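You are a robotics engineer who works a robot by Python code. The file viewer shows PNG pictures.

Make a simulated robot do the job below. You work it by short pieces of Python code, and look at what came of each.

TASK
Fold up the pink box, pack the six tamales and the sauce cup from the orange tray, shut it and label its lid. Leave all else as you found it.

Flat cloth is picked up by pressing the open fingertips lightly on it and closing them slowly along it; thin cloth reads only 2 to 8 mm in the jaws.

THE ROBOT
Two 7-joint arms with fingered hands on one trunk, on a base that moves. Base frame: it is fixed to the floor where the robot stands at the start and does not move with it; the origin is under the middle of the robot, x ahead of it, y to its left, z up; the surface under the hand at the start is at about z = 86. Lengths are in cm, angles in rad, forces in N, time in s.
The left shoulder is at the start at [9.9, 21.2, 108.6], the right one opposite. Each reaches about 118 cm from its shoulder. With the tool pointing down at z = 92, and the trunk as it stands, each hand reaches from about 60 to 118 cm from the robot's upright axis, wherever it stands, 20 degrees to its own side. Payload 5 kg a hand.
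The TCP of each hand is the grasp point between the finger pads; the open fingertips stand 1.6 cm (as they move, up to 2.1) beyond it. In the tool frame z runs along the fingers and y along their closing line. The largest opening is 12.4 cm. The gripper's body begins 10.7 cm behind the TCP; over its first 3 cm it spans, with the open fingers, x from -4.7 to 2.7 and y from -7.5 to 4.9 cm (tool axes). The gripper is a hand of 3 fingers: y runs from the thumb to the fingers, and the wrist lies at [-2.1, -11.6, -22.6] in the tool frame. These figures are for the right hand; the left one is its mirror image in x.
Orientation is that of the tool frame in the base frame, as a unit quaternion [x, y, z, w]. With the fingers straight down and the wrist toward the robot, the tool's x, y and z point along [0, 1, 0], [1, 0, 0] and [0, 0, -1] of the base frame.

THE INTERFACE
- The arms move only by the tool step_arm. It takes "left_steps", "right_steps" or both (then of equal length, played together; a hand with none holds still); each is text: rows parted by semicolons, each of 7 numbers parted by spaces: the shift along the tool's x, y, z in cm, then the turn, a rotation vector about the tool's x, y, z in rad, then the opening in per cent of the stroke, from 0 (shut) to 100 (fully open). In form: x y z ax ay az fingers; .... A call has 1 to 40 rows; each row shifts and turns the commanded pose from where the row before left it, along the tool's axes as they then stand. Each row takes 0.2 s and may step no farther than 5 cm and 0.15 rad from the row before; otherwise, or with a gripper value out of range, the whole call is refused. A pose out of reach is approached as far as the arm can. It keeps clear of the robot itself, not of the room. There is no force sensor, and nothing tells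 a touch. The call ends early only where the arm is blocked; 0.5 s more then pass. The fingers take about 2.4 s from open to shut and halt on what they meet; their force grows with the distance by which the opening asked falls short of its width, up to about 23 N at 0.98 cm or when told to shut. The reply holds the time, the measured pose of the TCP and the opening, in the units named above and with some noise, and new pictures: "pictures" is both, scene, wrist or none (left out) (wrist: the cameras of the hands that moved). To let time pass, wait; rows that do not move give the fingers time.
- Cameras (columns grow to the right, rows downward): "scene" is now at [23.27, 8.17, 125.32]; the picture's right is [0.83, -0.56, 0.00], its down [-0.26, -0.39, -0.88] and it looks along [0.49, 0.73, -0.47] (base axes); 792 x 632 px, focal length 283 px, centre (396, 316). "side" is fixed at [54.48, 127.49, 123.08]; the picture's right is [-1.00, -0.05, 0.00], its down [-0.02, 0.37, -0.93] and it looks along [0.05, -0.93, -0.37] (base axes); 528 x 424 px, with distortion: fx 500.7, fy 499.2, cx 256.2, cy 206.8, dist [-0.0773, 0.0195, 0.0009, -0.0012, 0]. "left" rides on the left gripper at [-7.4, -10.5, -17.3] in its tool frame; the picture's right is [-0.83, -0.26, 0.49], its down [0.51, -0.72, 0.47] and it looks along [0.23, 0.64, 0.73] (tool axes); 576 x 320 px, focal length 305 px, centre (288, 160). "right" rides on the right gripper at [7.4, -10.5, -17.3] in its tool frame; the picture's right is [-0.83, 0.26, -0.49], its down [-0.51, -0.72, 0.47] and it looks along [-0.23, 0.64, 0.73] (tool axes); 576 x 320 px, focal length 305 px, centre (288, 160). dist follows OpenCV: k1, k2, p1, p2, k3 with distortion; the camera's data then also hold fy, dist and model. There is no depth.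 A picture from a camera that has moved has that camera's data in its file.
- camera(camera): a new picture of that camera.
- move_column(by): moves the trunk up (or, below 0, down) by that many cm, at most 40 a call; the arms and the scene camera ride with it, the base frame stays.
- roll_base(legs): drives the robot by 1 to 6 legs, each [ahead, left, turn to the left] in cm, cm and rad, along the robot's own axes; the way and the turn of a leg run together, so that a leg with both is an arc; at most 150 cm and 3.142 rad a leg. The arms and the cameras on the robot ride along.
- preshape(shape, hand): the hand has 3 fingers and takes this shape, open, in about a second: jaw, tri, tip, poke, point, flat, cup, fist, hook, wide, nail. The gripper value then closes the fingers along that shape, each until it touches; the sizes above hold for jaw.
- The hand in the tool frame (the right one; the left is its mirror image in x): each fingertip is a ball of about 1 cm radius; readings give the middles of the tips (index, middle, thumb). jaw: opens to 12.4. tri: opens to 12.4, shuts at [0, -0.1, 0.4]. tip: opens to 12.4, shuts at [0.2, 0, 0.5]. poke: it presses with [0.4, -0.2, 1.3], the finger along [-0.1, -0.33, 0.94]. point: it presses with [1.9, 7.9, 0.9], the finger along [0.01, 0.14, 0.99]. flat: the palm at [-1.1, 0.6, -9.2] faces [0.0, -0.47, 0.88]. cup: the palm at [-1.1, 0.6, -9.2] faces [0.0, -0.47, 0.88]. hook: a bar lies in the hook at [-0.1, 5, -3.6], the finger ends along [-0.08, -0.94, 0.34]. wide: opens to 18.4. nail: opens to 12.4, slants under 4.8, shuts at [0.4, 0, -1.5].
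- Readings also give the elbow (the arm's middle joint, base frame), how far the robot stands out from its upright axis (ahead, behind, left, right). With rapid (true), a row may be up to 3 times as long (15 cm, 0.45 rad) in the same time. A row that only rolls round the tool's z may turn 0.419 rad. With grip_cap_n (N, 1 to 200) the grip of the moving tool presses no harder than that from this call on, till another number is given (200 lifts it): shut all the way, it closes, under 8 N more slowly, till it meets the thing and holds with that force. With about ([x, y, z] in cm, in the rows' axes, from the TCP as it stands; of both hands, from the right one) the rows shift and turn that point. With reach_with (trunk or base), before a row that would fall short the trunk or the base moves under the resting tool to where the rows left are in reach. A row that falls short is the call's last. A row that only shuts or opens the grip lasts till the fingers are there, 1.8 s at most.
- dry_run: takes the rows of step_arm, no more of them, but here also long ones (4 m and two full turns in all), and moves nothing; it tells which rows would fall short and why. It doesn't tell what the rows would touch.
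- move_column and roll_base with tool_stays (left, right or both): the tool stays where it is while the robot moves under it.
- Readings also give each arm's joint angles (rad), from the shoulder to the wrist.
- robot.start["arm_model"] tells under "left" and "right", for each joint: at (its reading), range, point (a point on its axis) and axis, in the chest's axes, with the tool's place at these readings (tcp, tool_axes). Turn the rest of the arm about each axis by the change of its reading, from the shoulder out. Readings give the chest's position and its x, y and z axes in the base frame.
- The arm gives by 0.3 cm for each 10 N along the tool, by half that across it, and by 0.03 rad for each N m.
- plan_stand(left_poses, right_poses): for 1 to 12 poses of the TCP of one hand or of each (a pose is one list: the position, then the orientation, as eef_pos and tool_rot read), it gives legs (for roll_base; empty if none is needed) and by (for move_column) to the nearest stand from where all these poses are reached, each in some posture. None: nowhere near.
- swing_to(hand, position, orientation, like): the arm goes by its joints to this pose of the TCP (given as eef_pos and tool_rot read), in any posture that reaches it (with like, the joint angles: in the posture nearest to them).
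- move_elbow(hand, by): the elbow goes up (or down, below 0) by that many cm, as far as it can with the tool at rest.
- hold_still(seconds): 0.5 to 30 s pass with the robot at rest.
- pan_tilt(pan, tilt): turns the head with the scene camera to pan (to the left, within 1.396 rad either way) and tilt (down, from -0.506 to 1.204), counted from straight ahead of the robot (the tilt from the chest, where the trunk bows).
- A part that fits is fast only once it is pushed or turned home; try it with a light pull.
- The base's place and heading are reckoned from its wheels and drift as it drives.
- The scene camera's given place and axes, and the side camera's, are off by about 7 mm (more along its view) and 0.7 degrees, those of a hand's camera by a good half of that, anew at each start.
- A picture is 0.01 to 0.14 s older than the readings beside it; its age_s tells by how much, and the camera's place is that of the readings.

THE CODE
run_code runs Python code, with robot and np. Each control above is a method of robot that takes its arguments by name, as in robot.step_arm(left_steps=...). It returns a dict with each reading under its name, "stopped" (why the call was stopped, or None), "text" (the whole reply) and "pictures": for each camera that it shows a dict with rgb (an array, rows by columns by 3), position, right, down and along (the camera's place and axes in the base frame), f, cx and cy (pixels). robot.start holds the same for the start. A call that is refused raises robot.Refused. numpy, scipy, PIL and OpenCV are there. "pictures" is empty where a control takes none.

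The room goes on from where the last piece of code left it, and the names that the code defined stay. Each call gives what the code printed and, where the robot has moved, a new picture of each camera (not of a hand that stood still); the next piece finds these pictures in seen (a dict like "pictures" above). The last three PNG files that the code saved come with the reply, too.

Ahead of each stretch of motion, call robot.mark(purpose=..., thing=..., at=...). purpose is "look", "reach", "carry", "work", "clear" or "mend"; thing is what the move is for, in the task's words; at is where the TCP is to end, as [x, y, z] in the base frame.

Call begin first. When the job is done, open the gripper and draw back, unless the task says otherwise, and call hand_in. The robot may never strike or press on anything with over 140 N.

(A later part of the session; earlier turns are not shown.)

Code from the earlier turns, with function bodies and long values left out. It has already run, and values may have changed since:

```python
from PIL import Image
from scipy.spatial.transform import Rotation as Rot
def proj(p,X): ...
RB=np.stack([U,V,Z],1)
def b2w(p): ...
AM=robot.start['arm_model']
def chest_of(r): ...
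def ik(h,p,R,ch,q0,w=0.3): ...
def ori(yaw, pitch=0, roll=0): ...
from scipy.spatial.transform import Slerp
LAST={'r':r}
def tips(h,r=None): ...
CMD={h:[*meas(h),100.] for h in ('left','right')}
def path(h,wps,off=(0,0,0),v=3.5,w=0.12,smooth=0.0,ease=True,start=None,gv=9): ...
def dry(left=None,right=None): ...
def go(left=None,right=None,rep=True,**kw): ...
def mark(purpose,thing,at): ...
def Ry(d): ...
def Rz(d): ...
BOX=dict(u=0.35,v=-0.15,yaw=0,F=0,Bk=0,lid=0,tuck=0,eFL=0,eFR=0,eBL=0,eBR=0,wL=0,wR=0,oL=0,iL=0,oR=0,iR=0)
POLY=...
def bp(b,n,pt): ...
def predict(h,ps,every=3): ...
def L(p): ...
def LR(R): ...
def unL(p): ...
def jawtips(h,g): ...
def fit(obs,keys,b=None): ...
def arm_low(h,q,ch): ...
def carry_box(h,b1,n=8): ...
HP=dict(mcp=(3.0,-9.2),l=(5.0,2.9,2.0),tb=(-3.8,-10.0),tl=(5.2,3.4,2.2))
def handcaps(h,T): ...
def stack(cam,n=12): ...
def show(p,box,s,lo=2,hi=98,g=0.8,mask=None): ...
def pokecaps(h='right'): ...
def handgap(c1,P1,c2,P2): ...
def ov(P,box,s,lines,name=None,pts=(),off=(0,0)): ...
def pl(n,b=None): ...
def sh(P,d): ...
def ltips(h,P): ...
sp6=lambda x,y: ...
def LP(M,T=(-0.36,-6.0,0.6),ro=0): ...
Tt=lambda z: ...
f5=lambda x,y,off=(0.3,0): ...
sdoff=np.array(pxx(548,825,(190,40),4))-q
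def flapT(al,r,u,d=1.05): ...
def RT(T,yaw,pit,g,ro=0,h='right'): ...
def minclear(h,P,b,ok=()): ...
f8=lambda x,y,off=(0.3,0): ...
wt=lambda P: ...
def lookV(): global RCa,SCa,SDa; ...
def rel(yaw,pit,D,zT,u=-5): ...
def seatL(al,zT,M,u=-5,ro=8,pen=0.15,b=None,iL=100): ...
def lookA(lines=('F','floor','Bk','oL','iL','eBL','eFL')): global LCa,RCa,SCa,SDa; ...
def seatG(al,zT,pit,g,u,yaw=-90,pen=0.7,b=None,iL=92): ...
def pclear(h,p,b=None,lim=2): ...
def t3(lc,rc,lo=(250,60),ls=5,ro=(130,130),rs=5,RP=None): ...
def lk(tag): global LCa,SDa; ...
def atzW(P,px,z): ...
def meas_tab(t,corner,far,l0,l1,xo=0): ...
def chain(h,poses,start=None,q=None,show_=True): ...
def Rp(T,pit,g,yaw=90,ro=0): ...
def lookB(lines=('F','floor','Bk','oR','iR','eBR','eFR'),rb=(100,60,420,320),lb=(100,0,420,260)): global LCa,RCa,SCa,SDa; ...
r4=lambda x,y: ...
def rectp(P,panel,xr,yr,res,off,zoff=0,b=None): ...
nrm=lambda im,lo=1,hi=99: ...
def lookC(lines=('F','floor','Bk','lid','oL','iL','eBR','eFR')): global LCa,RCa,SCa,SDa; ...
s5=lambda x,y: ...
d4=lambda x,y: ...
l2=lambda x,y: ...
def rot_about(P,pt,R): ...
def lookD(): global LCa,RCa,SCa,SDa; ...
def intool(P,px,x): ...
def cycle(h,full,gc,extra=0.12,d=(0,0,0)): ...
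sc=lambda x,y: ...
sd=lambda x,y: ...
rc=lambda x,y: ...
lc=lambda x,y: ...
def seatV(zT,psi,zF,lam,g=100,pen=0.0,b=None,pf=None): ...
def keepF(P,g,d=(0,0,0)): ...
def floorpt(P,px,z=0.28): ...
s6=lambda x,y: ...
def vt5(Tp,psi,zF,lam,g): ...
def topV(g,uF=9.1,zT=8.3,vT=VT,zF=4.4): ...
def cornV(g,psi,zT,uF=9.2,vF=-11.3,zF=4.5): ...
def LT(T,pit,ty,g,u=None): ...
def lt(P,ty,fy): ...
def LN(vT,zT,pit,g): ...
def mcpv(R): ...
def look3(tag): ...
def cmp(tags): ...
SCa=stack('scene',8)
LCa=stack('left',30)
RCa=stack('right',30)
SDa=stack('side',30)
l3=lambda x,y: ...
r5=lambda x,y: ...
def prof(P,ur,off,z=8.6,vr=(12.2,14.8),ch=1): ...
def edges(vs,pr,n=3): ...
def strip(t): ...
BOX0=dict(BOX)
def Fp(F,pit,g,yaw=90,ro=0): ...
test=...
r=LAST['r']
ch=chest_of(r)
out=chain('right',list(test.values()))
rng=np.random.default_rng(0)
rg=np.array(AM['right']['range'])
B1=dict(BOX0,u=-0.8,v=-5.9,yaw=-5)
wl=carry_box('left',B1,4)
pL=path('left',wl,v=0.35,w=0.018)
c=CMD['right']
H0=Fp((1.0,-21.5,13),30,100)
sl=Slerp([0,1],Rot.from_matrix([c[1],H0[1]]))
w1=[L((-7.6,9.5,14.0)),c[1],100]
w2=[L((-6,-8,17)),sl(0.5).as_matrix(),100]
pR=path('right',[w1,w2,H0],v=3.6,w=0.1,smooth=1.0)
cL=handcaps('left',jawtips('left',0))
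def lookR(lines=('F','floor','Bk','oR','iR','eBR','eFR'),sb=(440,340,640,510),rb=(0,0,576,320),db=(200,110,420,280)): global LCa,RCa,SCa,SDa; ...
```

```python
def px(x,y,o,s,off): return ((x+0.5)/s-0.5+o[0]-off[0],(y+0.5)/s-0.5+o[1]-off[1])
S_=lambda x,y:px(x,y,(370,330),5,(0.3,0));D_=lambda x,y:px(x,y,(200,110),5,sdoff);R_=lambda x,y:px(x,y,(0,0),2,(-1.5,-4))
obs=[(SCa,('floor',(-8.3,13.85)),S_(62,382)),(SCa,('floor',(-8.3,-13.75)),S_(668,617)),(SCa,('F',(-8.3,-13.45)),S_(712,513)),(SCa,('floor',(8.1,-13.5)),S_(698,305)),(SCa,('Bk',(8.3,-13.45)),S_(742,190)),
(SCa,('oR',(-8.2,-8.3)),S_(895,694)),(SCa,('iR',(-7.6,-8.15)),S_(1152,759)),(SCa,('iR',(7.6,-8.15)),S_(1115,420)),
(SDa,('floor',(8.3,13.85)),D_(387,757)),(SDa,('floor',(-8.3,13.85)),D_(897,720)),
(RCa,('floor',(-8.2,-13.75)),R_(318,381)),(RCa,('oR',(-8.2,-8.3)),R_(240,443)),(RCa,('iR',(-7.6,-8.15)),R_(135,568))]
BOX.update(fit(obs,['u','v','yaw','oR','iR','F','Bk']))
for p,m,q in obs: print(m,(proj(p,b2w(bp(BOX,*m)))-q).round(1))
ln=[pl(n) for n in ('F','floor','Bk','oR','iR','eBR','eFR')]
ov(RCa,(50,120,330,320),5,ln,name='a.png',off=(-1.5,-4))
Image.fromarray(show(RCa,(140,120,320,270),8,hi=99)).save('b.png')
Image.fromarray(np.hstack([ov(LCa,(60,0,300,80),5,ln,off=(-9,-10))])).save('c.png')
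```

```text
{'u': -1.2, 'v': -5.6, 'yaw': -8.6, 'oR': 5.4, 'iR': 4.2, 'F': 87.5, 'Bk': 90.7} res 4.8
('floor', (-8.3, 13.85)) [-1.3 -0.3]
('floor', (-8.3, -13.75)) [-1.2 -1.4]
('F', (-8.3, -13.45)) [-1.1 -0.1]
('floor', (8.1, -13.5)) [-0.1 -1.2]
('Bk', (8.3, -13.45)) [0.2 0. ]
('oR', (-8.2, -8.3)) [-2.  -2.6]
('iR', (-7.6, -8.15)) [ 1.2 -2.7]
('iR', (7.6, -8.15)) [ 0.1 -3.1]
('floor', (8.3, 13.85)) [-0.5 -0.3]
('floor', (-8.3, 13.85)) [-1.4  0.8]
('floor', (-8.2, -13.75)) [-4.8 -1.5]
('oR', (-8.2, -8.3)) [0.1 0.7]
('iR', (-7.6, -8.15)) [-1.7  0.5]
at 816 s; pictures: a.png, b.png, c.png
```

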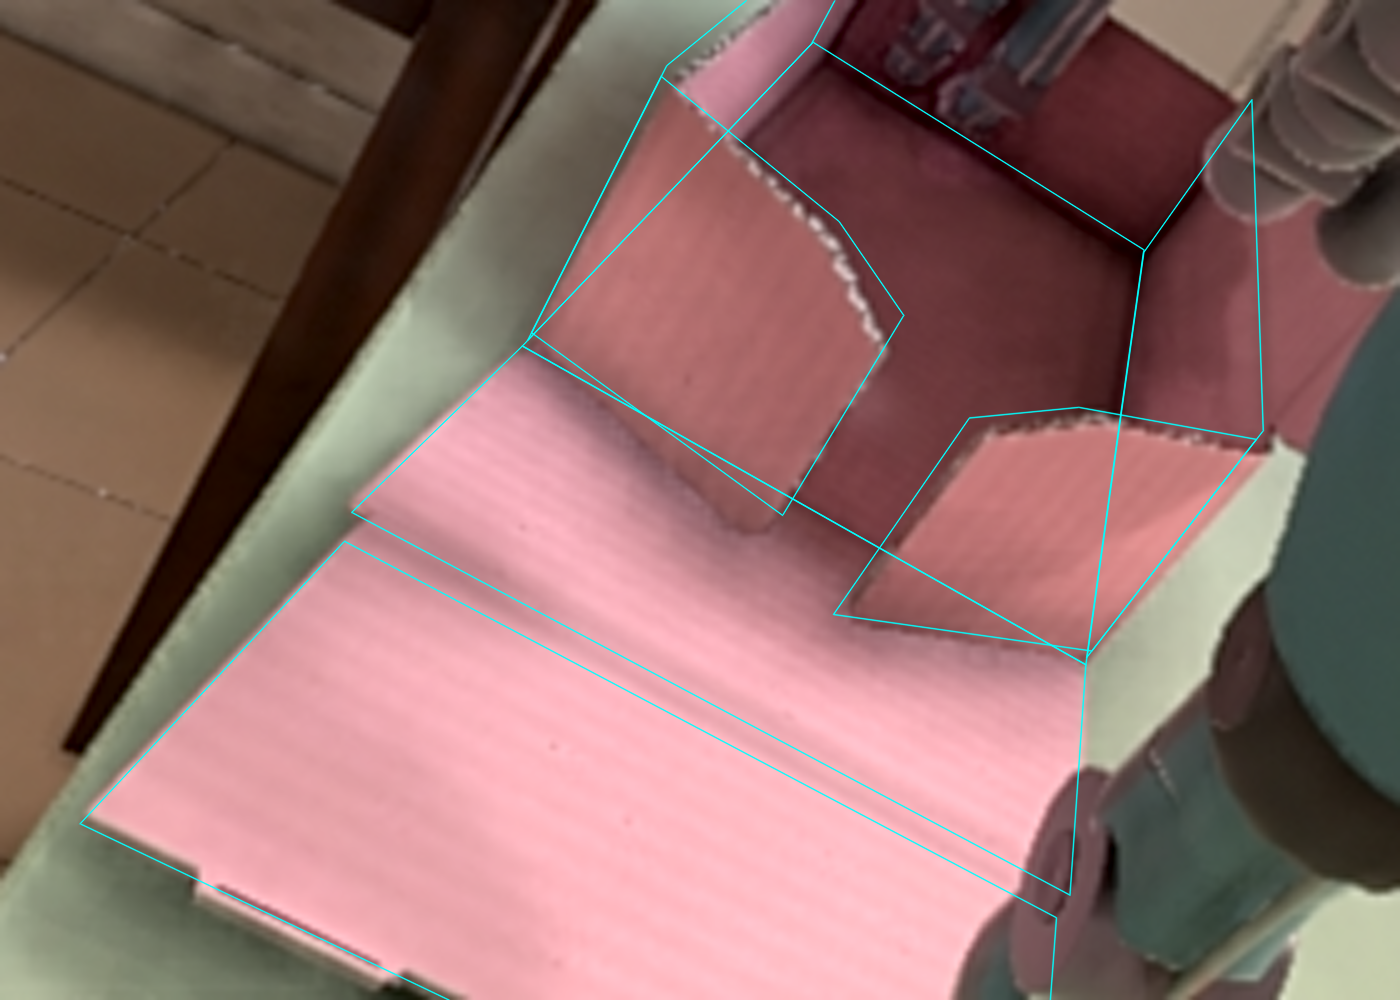

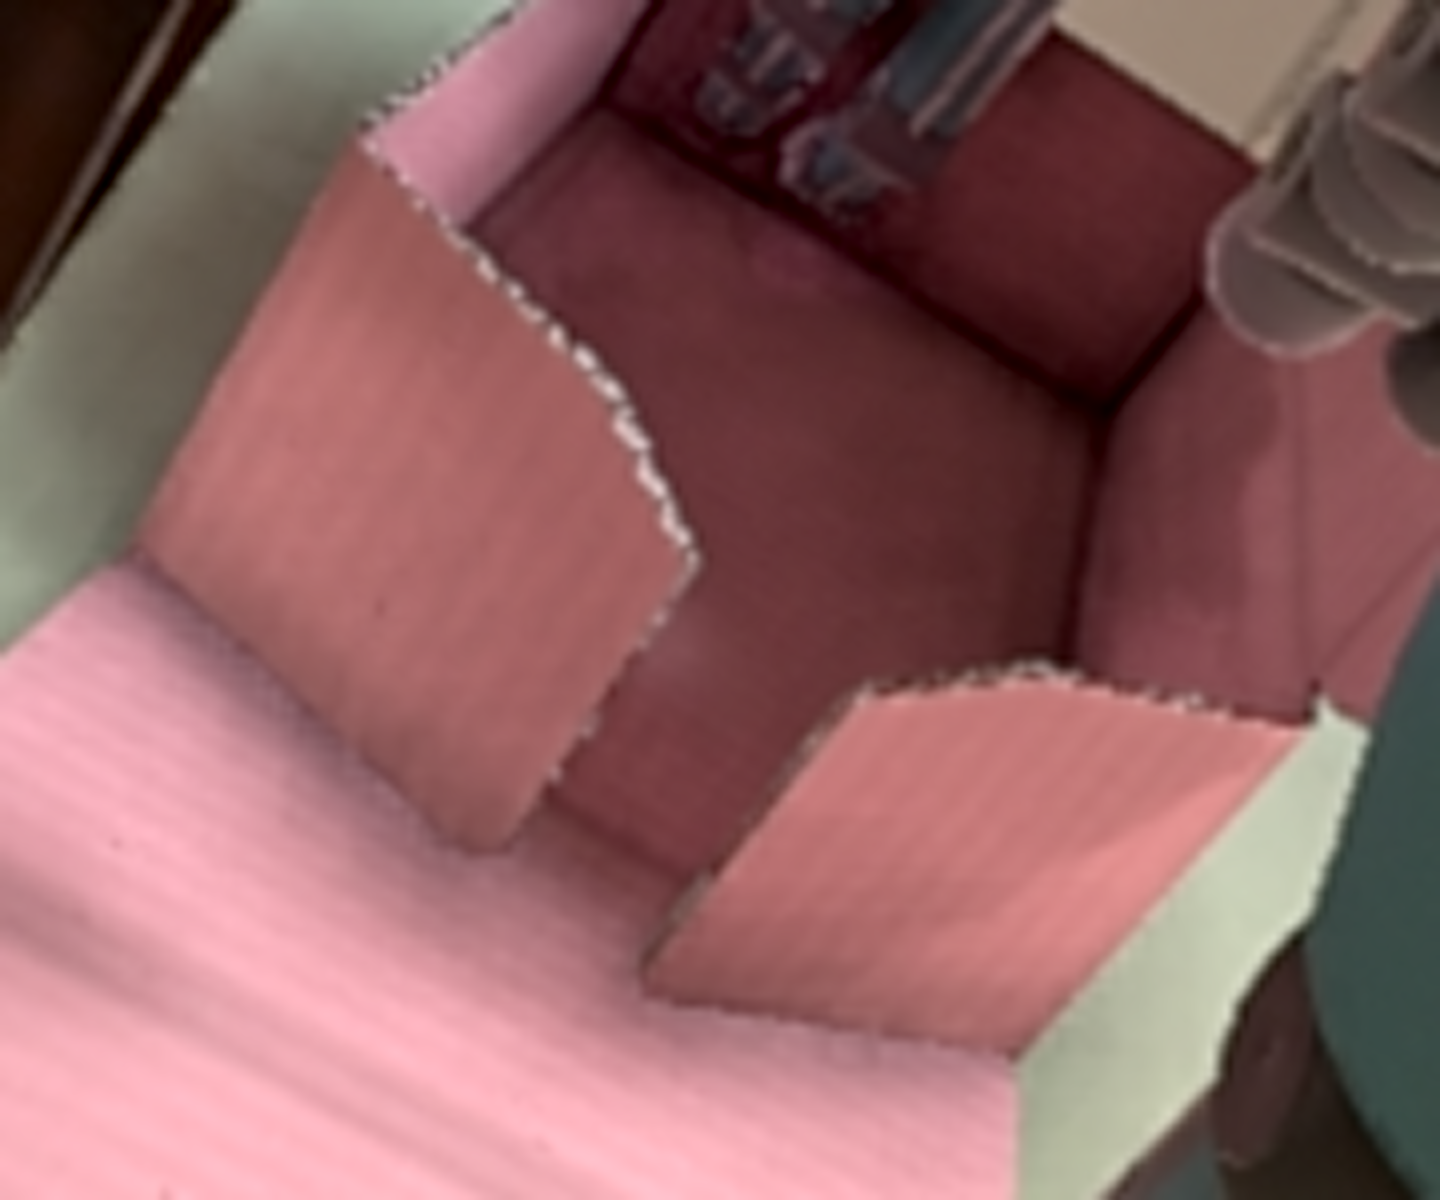

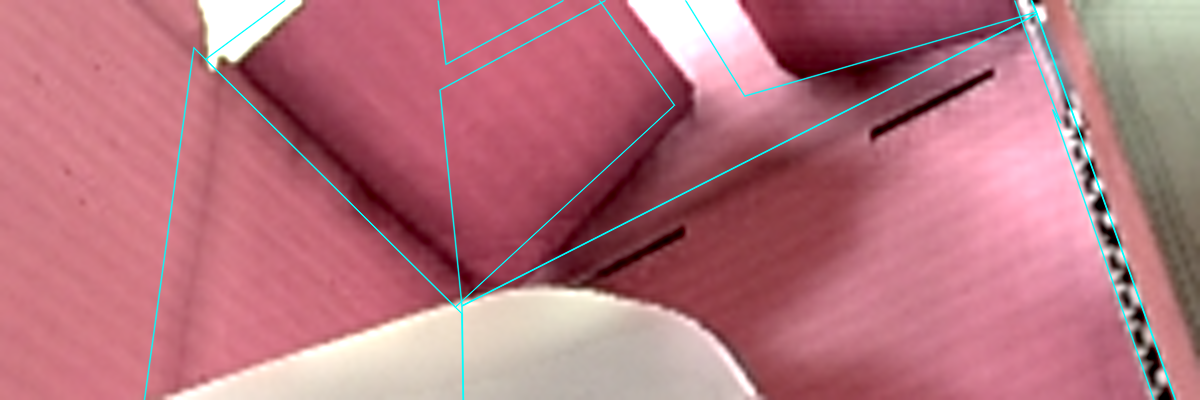

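```python
BOX.update(F=90,Bk=90,oR=3.5,iR=4,eFR=70,eBR=61)
obs2=[o for i,o in enumerate(obs) if i!=10]
BOX.update(fit(obs2,['u','v','yaw','oR','iR']))
print([unL(t).round(2).tolist() for t in tips('left')],LAST['r']['left_fingertips'])
c=CMD['left'];Rl=Rz(-BOX['yaw'])@c[1];print(unL(c[0]),np.degrees(Rot.from_matrix(Rl@ori(-90,-8).T).as_rotvec()))
for e in ('eFR','eBR'): POLY[e]=[(x,y*7.5/7.7) for x,y in POLY[e]] if abs(POLY[e][1][1])>7.6 else POLY[e]
# ears from the right camera
RB_=lambda x,y:px(x,y,(140,120),8,(-1.5,-4))
eo=[(RCa,('eFR',(-6.4,-7.5)),RB_(697,557)),(RCa,('eBR',(6.4,-7.5)),RB_(868,693)),(RCa,('eBR',(0.4,-7.5)),RB_(643,985)),(RCa,('eFR',(-0.6,-7.5)),RB_(512,845))]
BOX.update(fit(eo,['eFR','eBR']))
for p,m,q in eo: print(m,(proj(p,b2w(bp(BOX,*m)))-q).round(1),unL(bp(BOX,*m)).round(2))
ln=[pl(n) for n in ('F','floor','Bk','oR','iR','eBR','eFR')]
ov(SCa,(460,360,620,500),8,ln,name='a.png',off=(0.3,0))
ov(RCa,(50,120,330,320),5,ln,name='b.png',off=(-1.5,-4));print()
```

```text
{'u': -1.4, 'v': -5.6, 'yaw': -8.5, 'oR': 5.7, 'iR': 4.0} res 3.1
[[-4.89, 12.16, 2.84], [-2.07, 11.99, 2.57], [-4.13, 14.45, 2.97]] [[-1.1, 0.29, 0.26], [1.7, 0.76, 0.12], [-0.11, -1.91, 0.31]]
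[-3.99 12.72  3.03] [-0.39  6.99  6.39]
{'eFR': 71.7, 'eBR': 58.9} res 2.7
('eFR', (-6.4, -7.5)) [-0.8 -1.9] [ -1.08 -15.8    6.55]
('eBR', (6.4, -7.5)) [-2.7  0.6] [  1.77 -17.32   6.55]
('eBR', (0.4, -7.5)) [-1.2  1. ] [  1.77 -17.32   0.55]
('eFR', (-0.6, -7.5)) [-1.7 -2.1] [ -1.08 -15.8    0.75]
at 816 s; pictures: a.png, b.png
```

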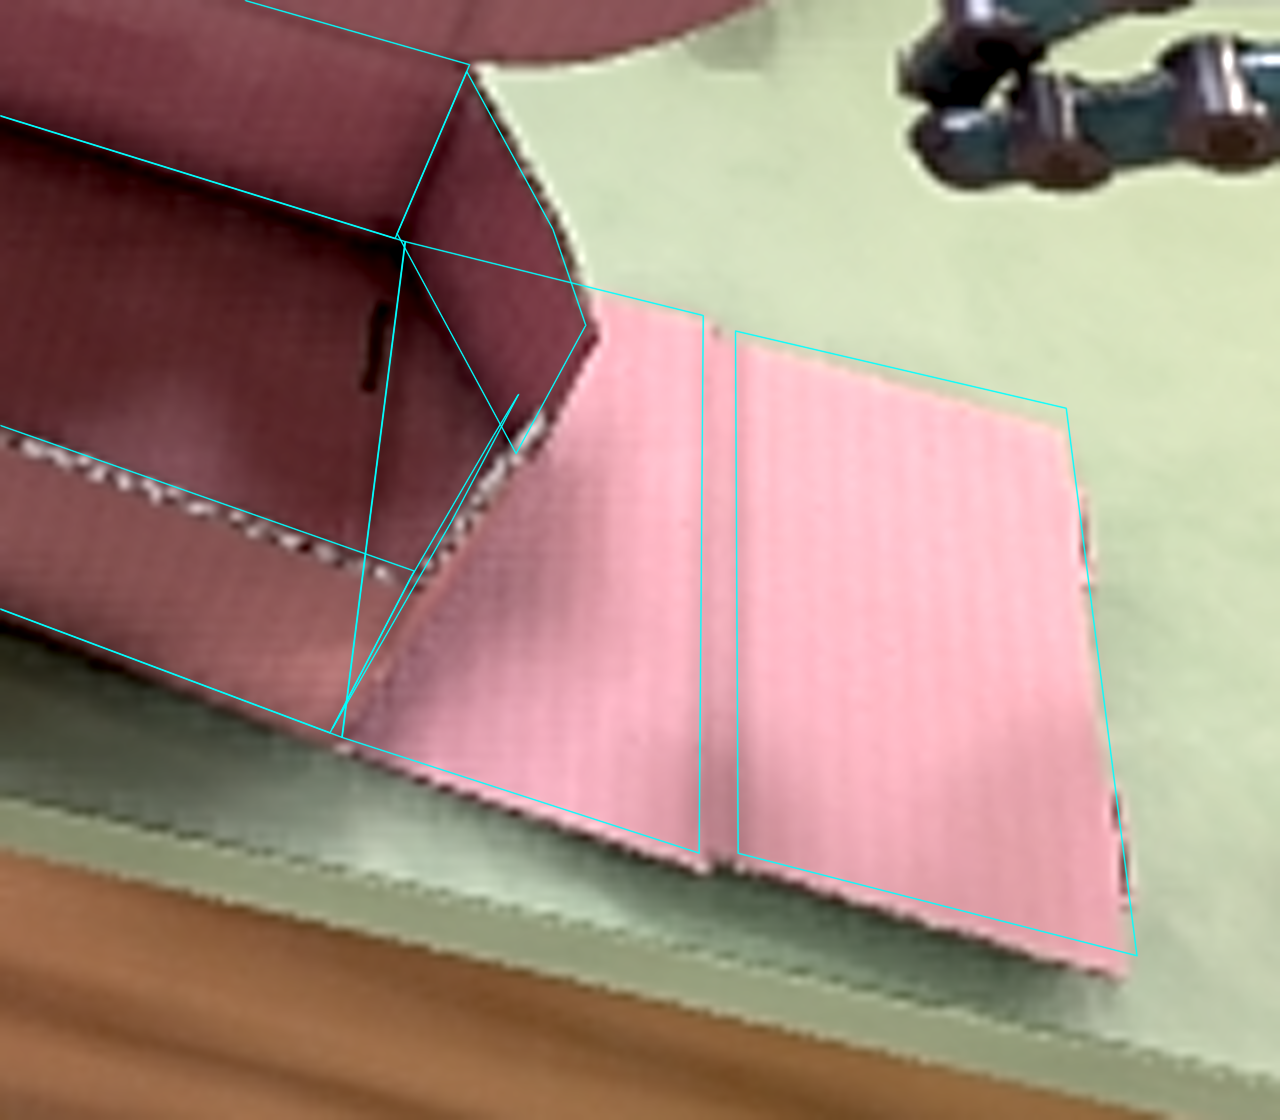

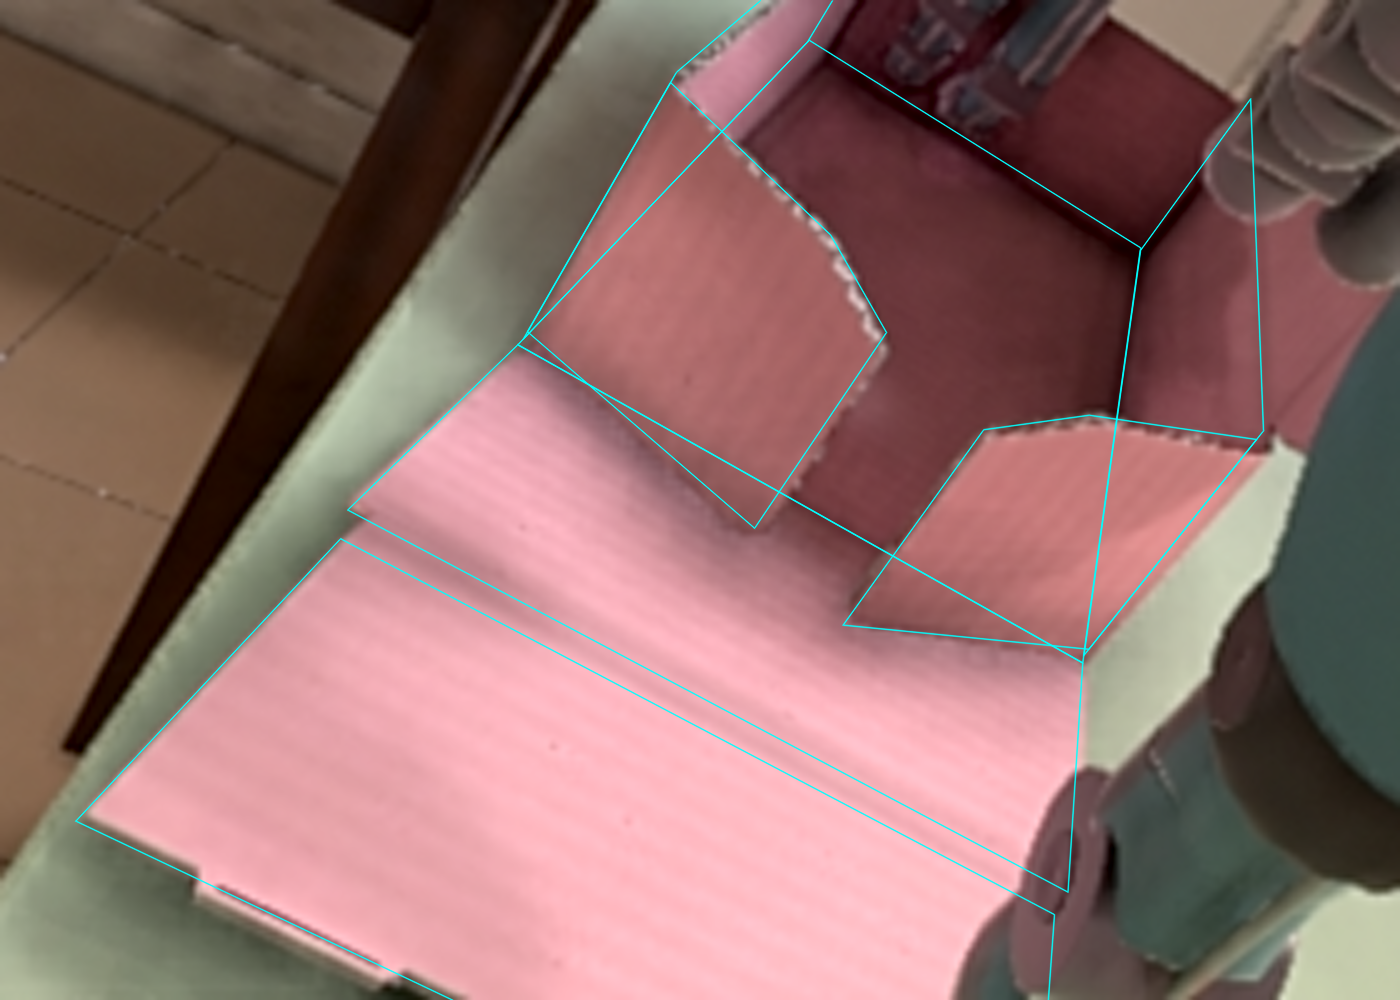

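```python
LA1=[L((-3.85,12.8,2.0)),LR(ori(-90,-8,0)),0];LA2=[L((-3.85,12.8,0.35)),LA1[1],0]
pL=path('left',[LA1,LA2],v=0.35,w=0.03)
OFFR=np.array([-0.1,-0.45,-0.05])
def oR_(P): return [P[0]-OFFR,P[1],P[2]]
E0=oR_(Fp((1.3,-19.4,4.7),38,0));Em=oR_(Fp((1.3,-21.0,9.5),35,25))
pR=path('right',[Em,E0],v=1.6,w=0.05,gv=11,smooth=0.6)
print(len(pL),len(pR),[minclear('right',q,BOX) for q in pR])
predict('right',pR,4)
mark('reach','right ears of the pink box',E0[0])
go(left=pL+[pL[-1]],right=pR+[pR[-1]])
lookR(sb=(460,340,640,500),rb=(60,20,360,320))
Image.fromarray(ov(LCa,(60,0,400,260),4,[pl(n) for n in ('F','floor','Bk','eBR','eFR','oL')],off=(-9,-10))).save('b.png')
```

```text
13 12 [(3.27, 'f1-wR'), (3.38, 'f1-wR'), (3.55, 'f1-wR'), (3.65, 'f1-wR'), (3.77, 'f1-wR'), (3.95, 'f1-wR'), (4, None), (3.04, 'f1-eBR'), (1.88, 'f1-eBR'), (1.11, 'f1-eBR'), (0.64, 'f1-eBR'), (0.32, 'f1-eBR')]
0 [ -2.7 -33.5  14.1] [ 2.12  1.28 -2.09  1.79 -0.26  0.9   1.41] e 0.00 m 0.48 bulb,elb,wr [-14. -61.  33.] [-40. -72.  44.] [ -2. -55.  28.]
4 [ -3.3 -30.7  11. ] [ 2.04  1.26 -2.07  1.82 -0.18  0.81  1.3 ] e 0.00 m 0.49 bulb,elb,wr [-15. -60.  29.] [-39. -71.  42.] [ -4. -53.  24.]
8 [ -3.6 -27.4   7.1] [ 1.91  1.22 -2.04  1.82 -0.06  0.74  1.16] e 0.00 m 0.53 bulb,elb,wr [-15. -58.  25.] [-38. -71.  40.] [ -5. -50.  19.]
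11 [ -3.4 -25.6   4.5] [ 1.82  1.18 -2.    1.79  0.01  0.73  1.06] e 0.00 m 0.56 bulb,elb,wr [-14. -56.  22.] [-36. -70.  38.] [ -5. -49.  15.]
left tcp [-3.22  7.45  1.78] err [ 0.07 -0.15  1.43] rot err [-0.17 -0.02  0.28] w 0.79 elbow [-29.  48.  21.] q [ 1.23  0.81 -0.99  1.89  1.48 -1.36 -0.82]
   tips [[-4.26, 7.24, 1.49], [-1.82, 6.71, 1.57], [-3.05, 9.38, 1.73]]
right tcp [ -3.46 -25.82   4.55] err [-0.09 -0.23  0.02] rot err [ 0.03 -0.34  0.03] w 0.0 elbow [-36. -70.  38.] q [ 1.81  1.18 -2.    1.78  0.01  0.74  1.05]
   tips [[-4.3, -25.03, 4.48], [-1.85, -25.73, 4.45], [-3.54, -26.18, 3.97]]
L [[-4.75, 12.3, 1.49], [-2.26, 12.14, 1.57], [-3.87, 14.59, 1.73]] R [[-0.03, -19.62, 4.48], [2.5, -19.95, 4.45], [0.89, -20.65, 3.97]] 0.79 0.0 [[0.95, 0.48, 0.46], [-1.58, 0.19, 0.29], [0.03, -0.65, 0.23]]
at 820 s; pictures: scene, right, left, side, a.png, c.png, b.png
```

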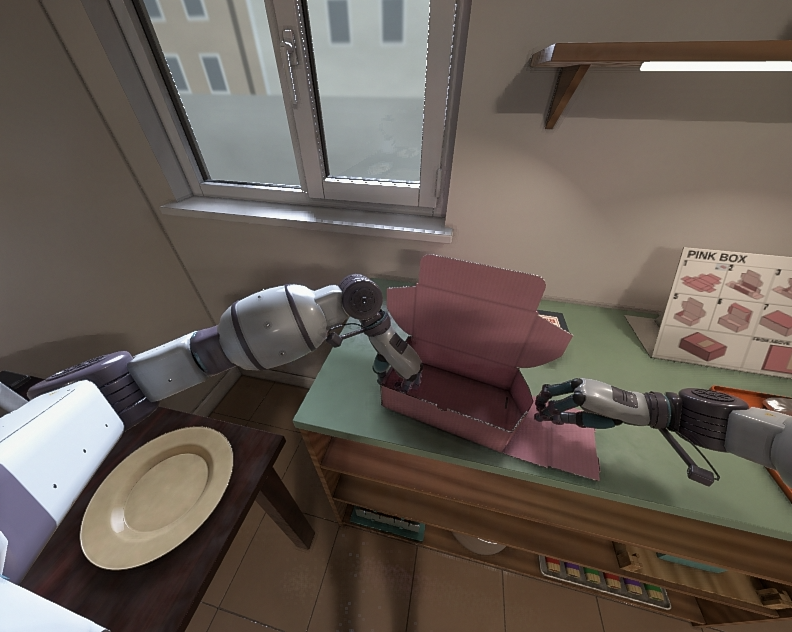

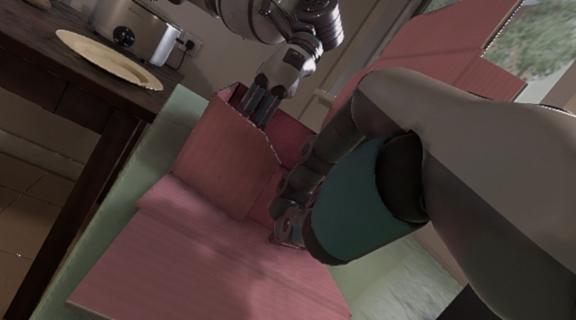

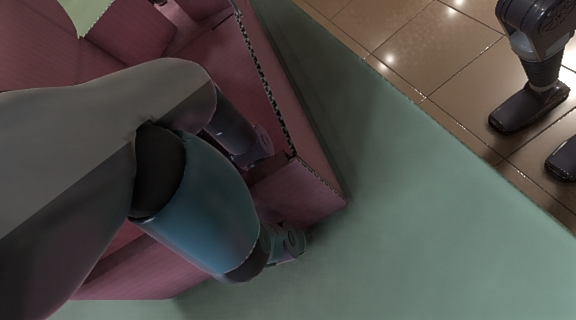

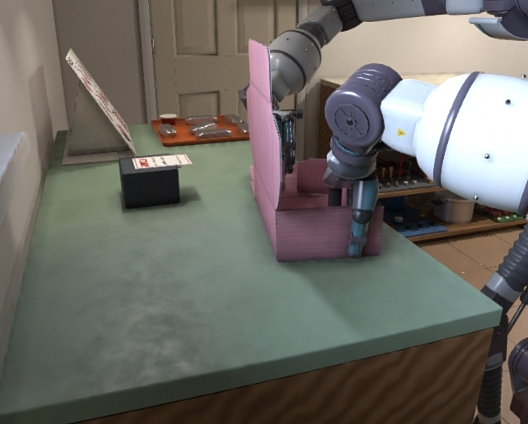

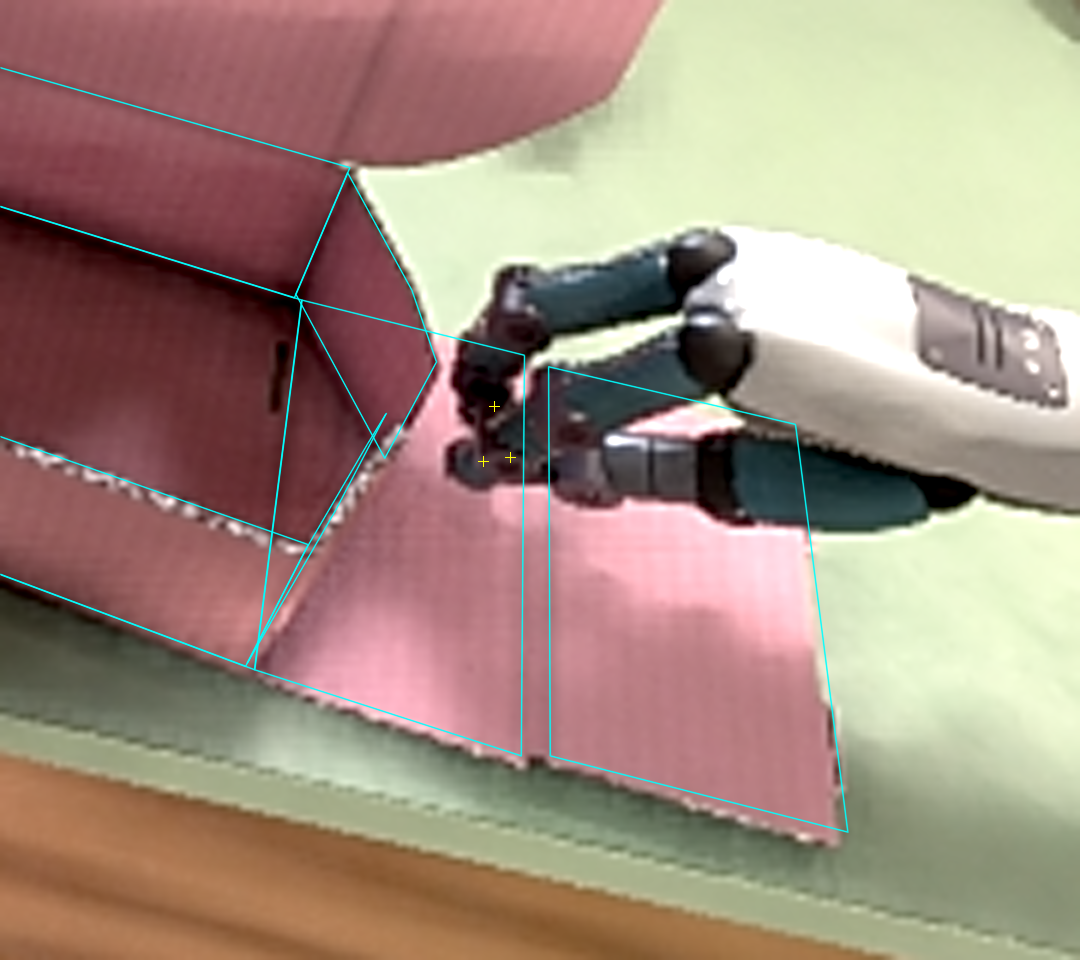

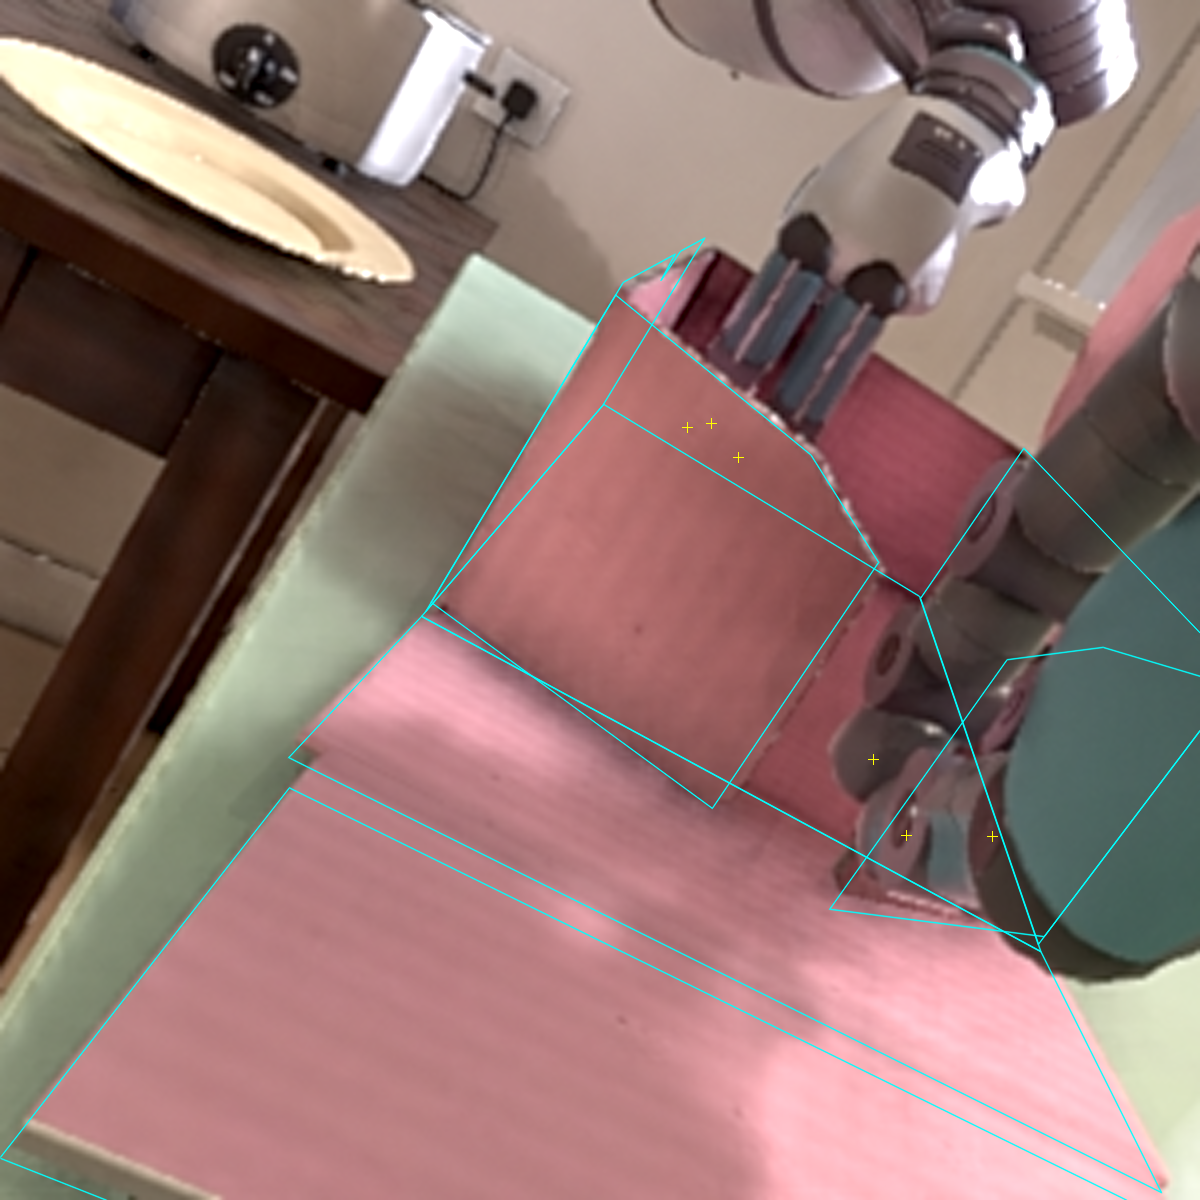

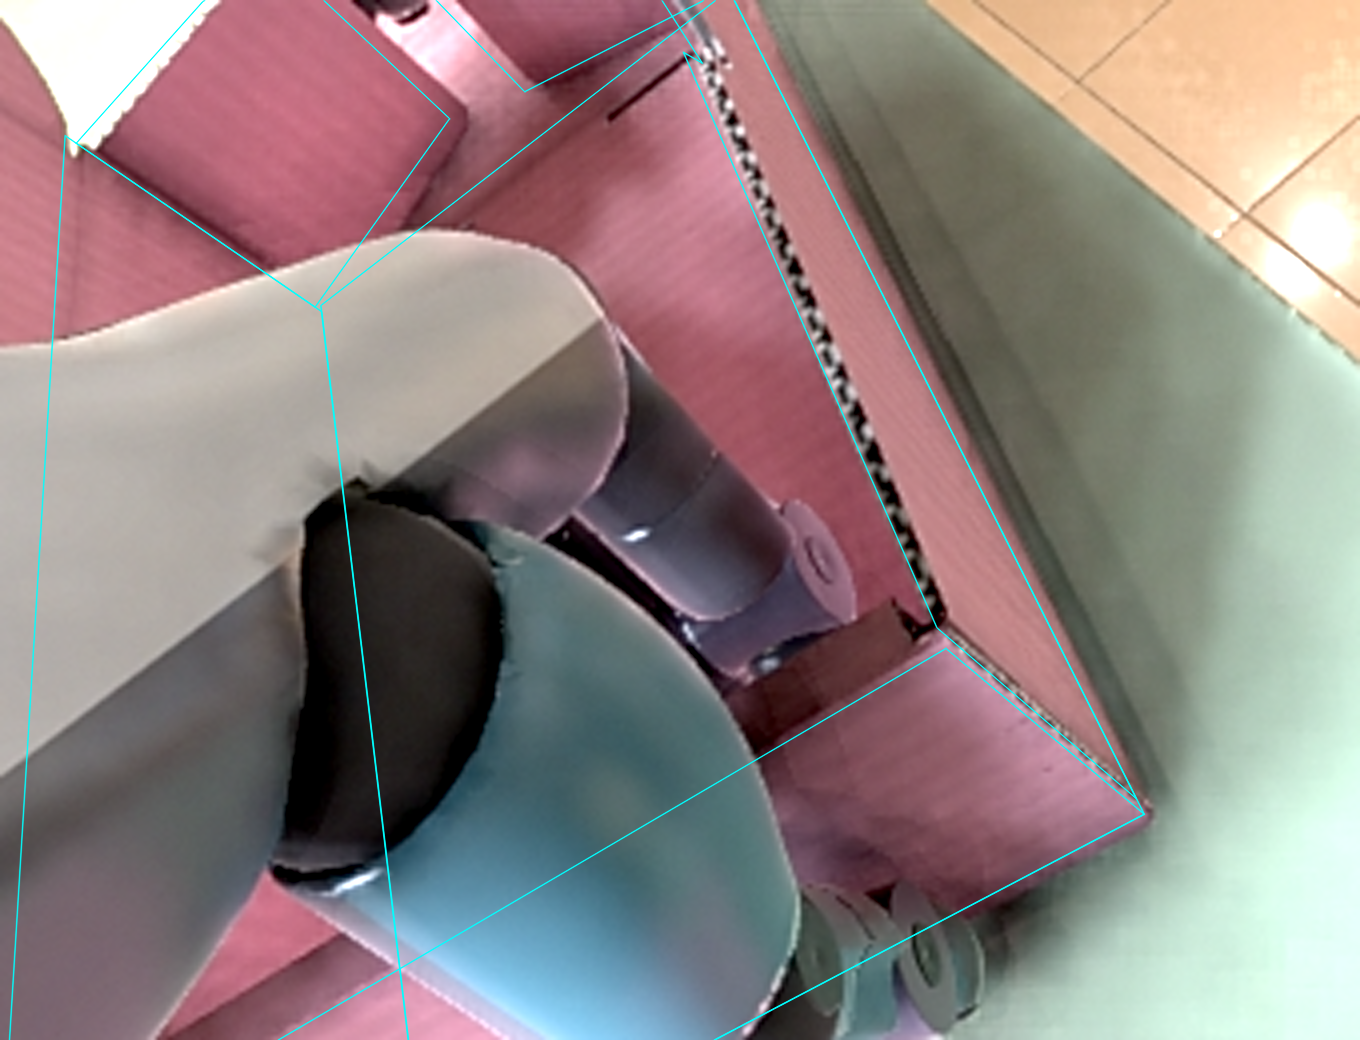

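```python
def fmean(h='right'): return np.mean([unL(t) for t in tips(h)[:2]],0)
F0=fmean();P0=CMD['right']
to=lambda F:sh(P0,np.array(F)-F0)
pR=path('right',[to((0.55,-18.5,4.5)),to((0.1,-17.2,4.6)),to((0.0,-15.5,4.8)),to((0.0,-13.7,5.0))],v=0.9,smooth=0.2)
print(len(pR))
mark('work','right ears of the pink box',pR[-1][0])
go(right=pR+[pR[-1]]*2)
BOX.update(eFR=97,eBR=97,oR=14)
lookR(sb=(460,340,640,500),rb=(0,20,360,320))
Image.fromarray(ov(LCa,(60,0,400,260),4,[pl(n) for n in ('F','floor','Bk','eBR','eFR','oL')],off=(-9,-10))).save('b.png')
```

```text
10
right tcp [ -3.8  -19.7    5.31] err [-0.1  -0.31  0.24] rot err [ 0.03 -0.34  0.03] w 0.0 elbow [-34. -68.  38.] q [ 1.82  1.11 -1.99  1.86  0.04  0.61  1.05]
   tips [[-4.63, -18.94, 5.21], [-2.16, -19.71, 5.16], [-3.88, -20.06, 4.73]]
L [[-4.75, 12.3, 1.49], [-2.26, 12.14, 1.57], [-3.87, 14.59, 1.73]] R [[-1.26, -13.64, 5.21], [1.3, -14.04, 5.16], [-0.34, -14.64, 4.73]] 0.79 0.0 [[0.94, 0.44, 0.47], [-1.62, 0.09, 0.27], [0.03, -0.65, 0.23]]
at 822 s; pictures: scene, right, side, a.png, c.png, b.png
```

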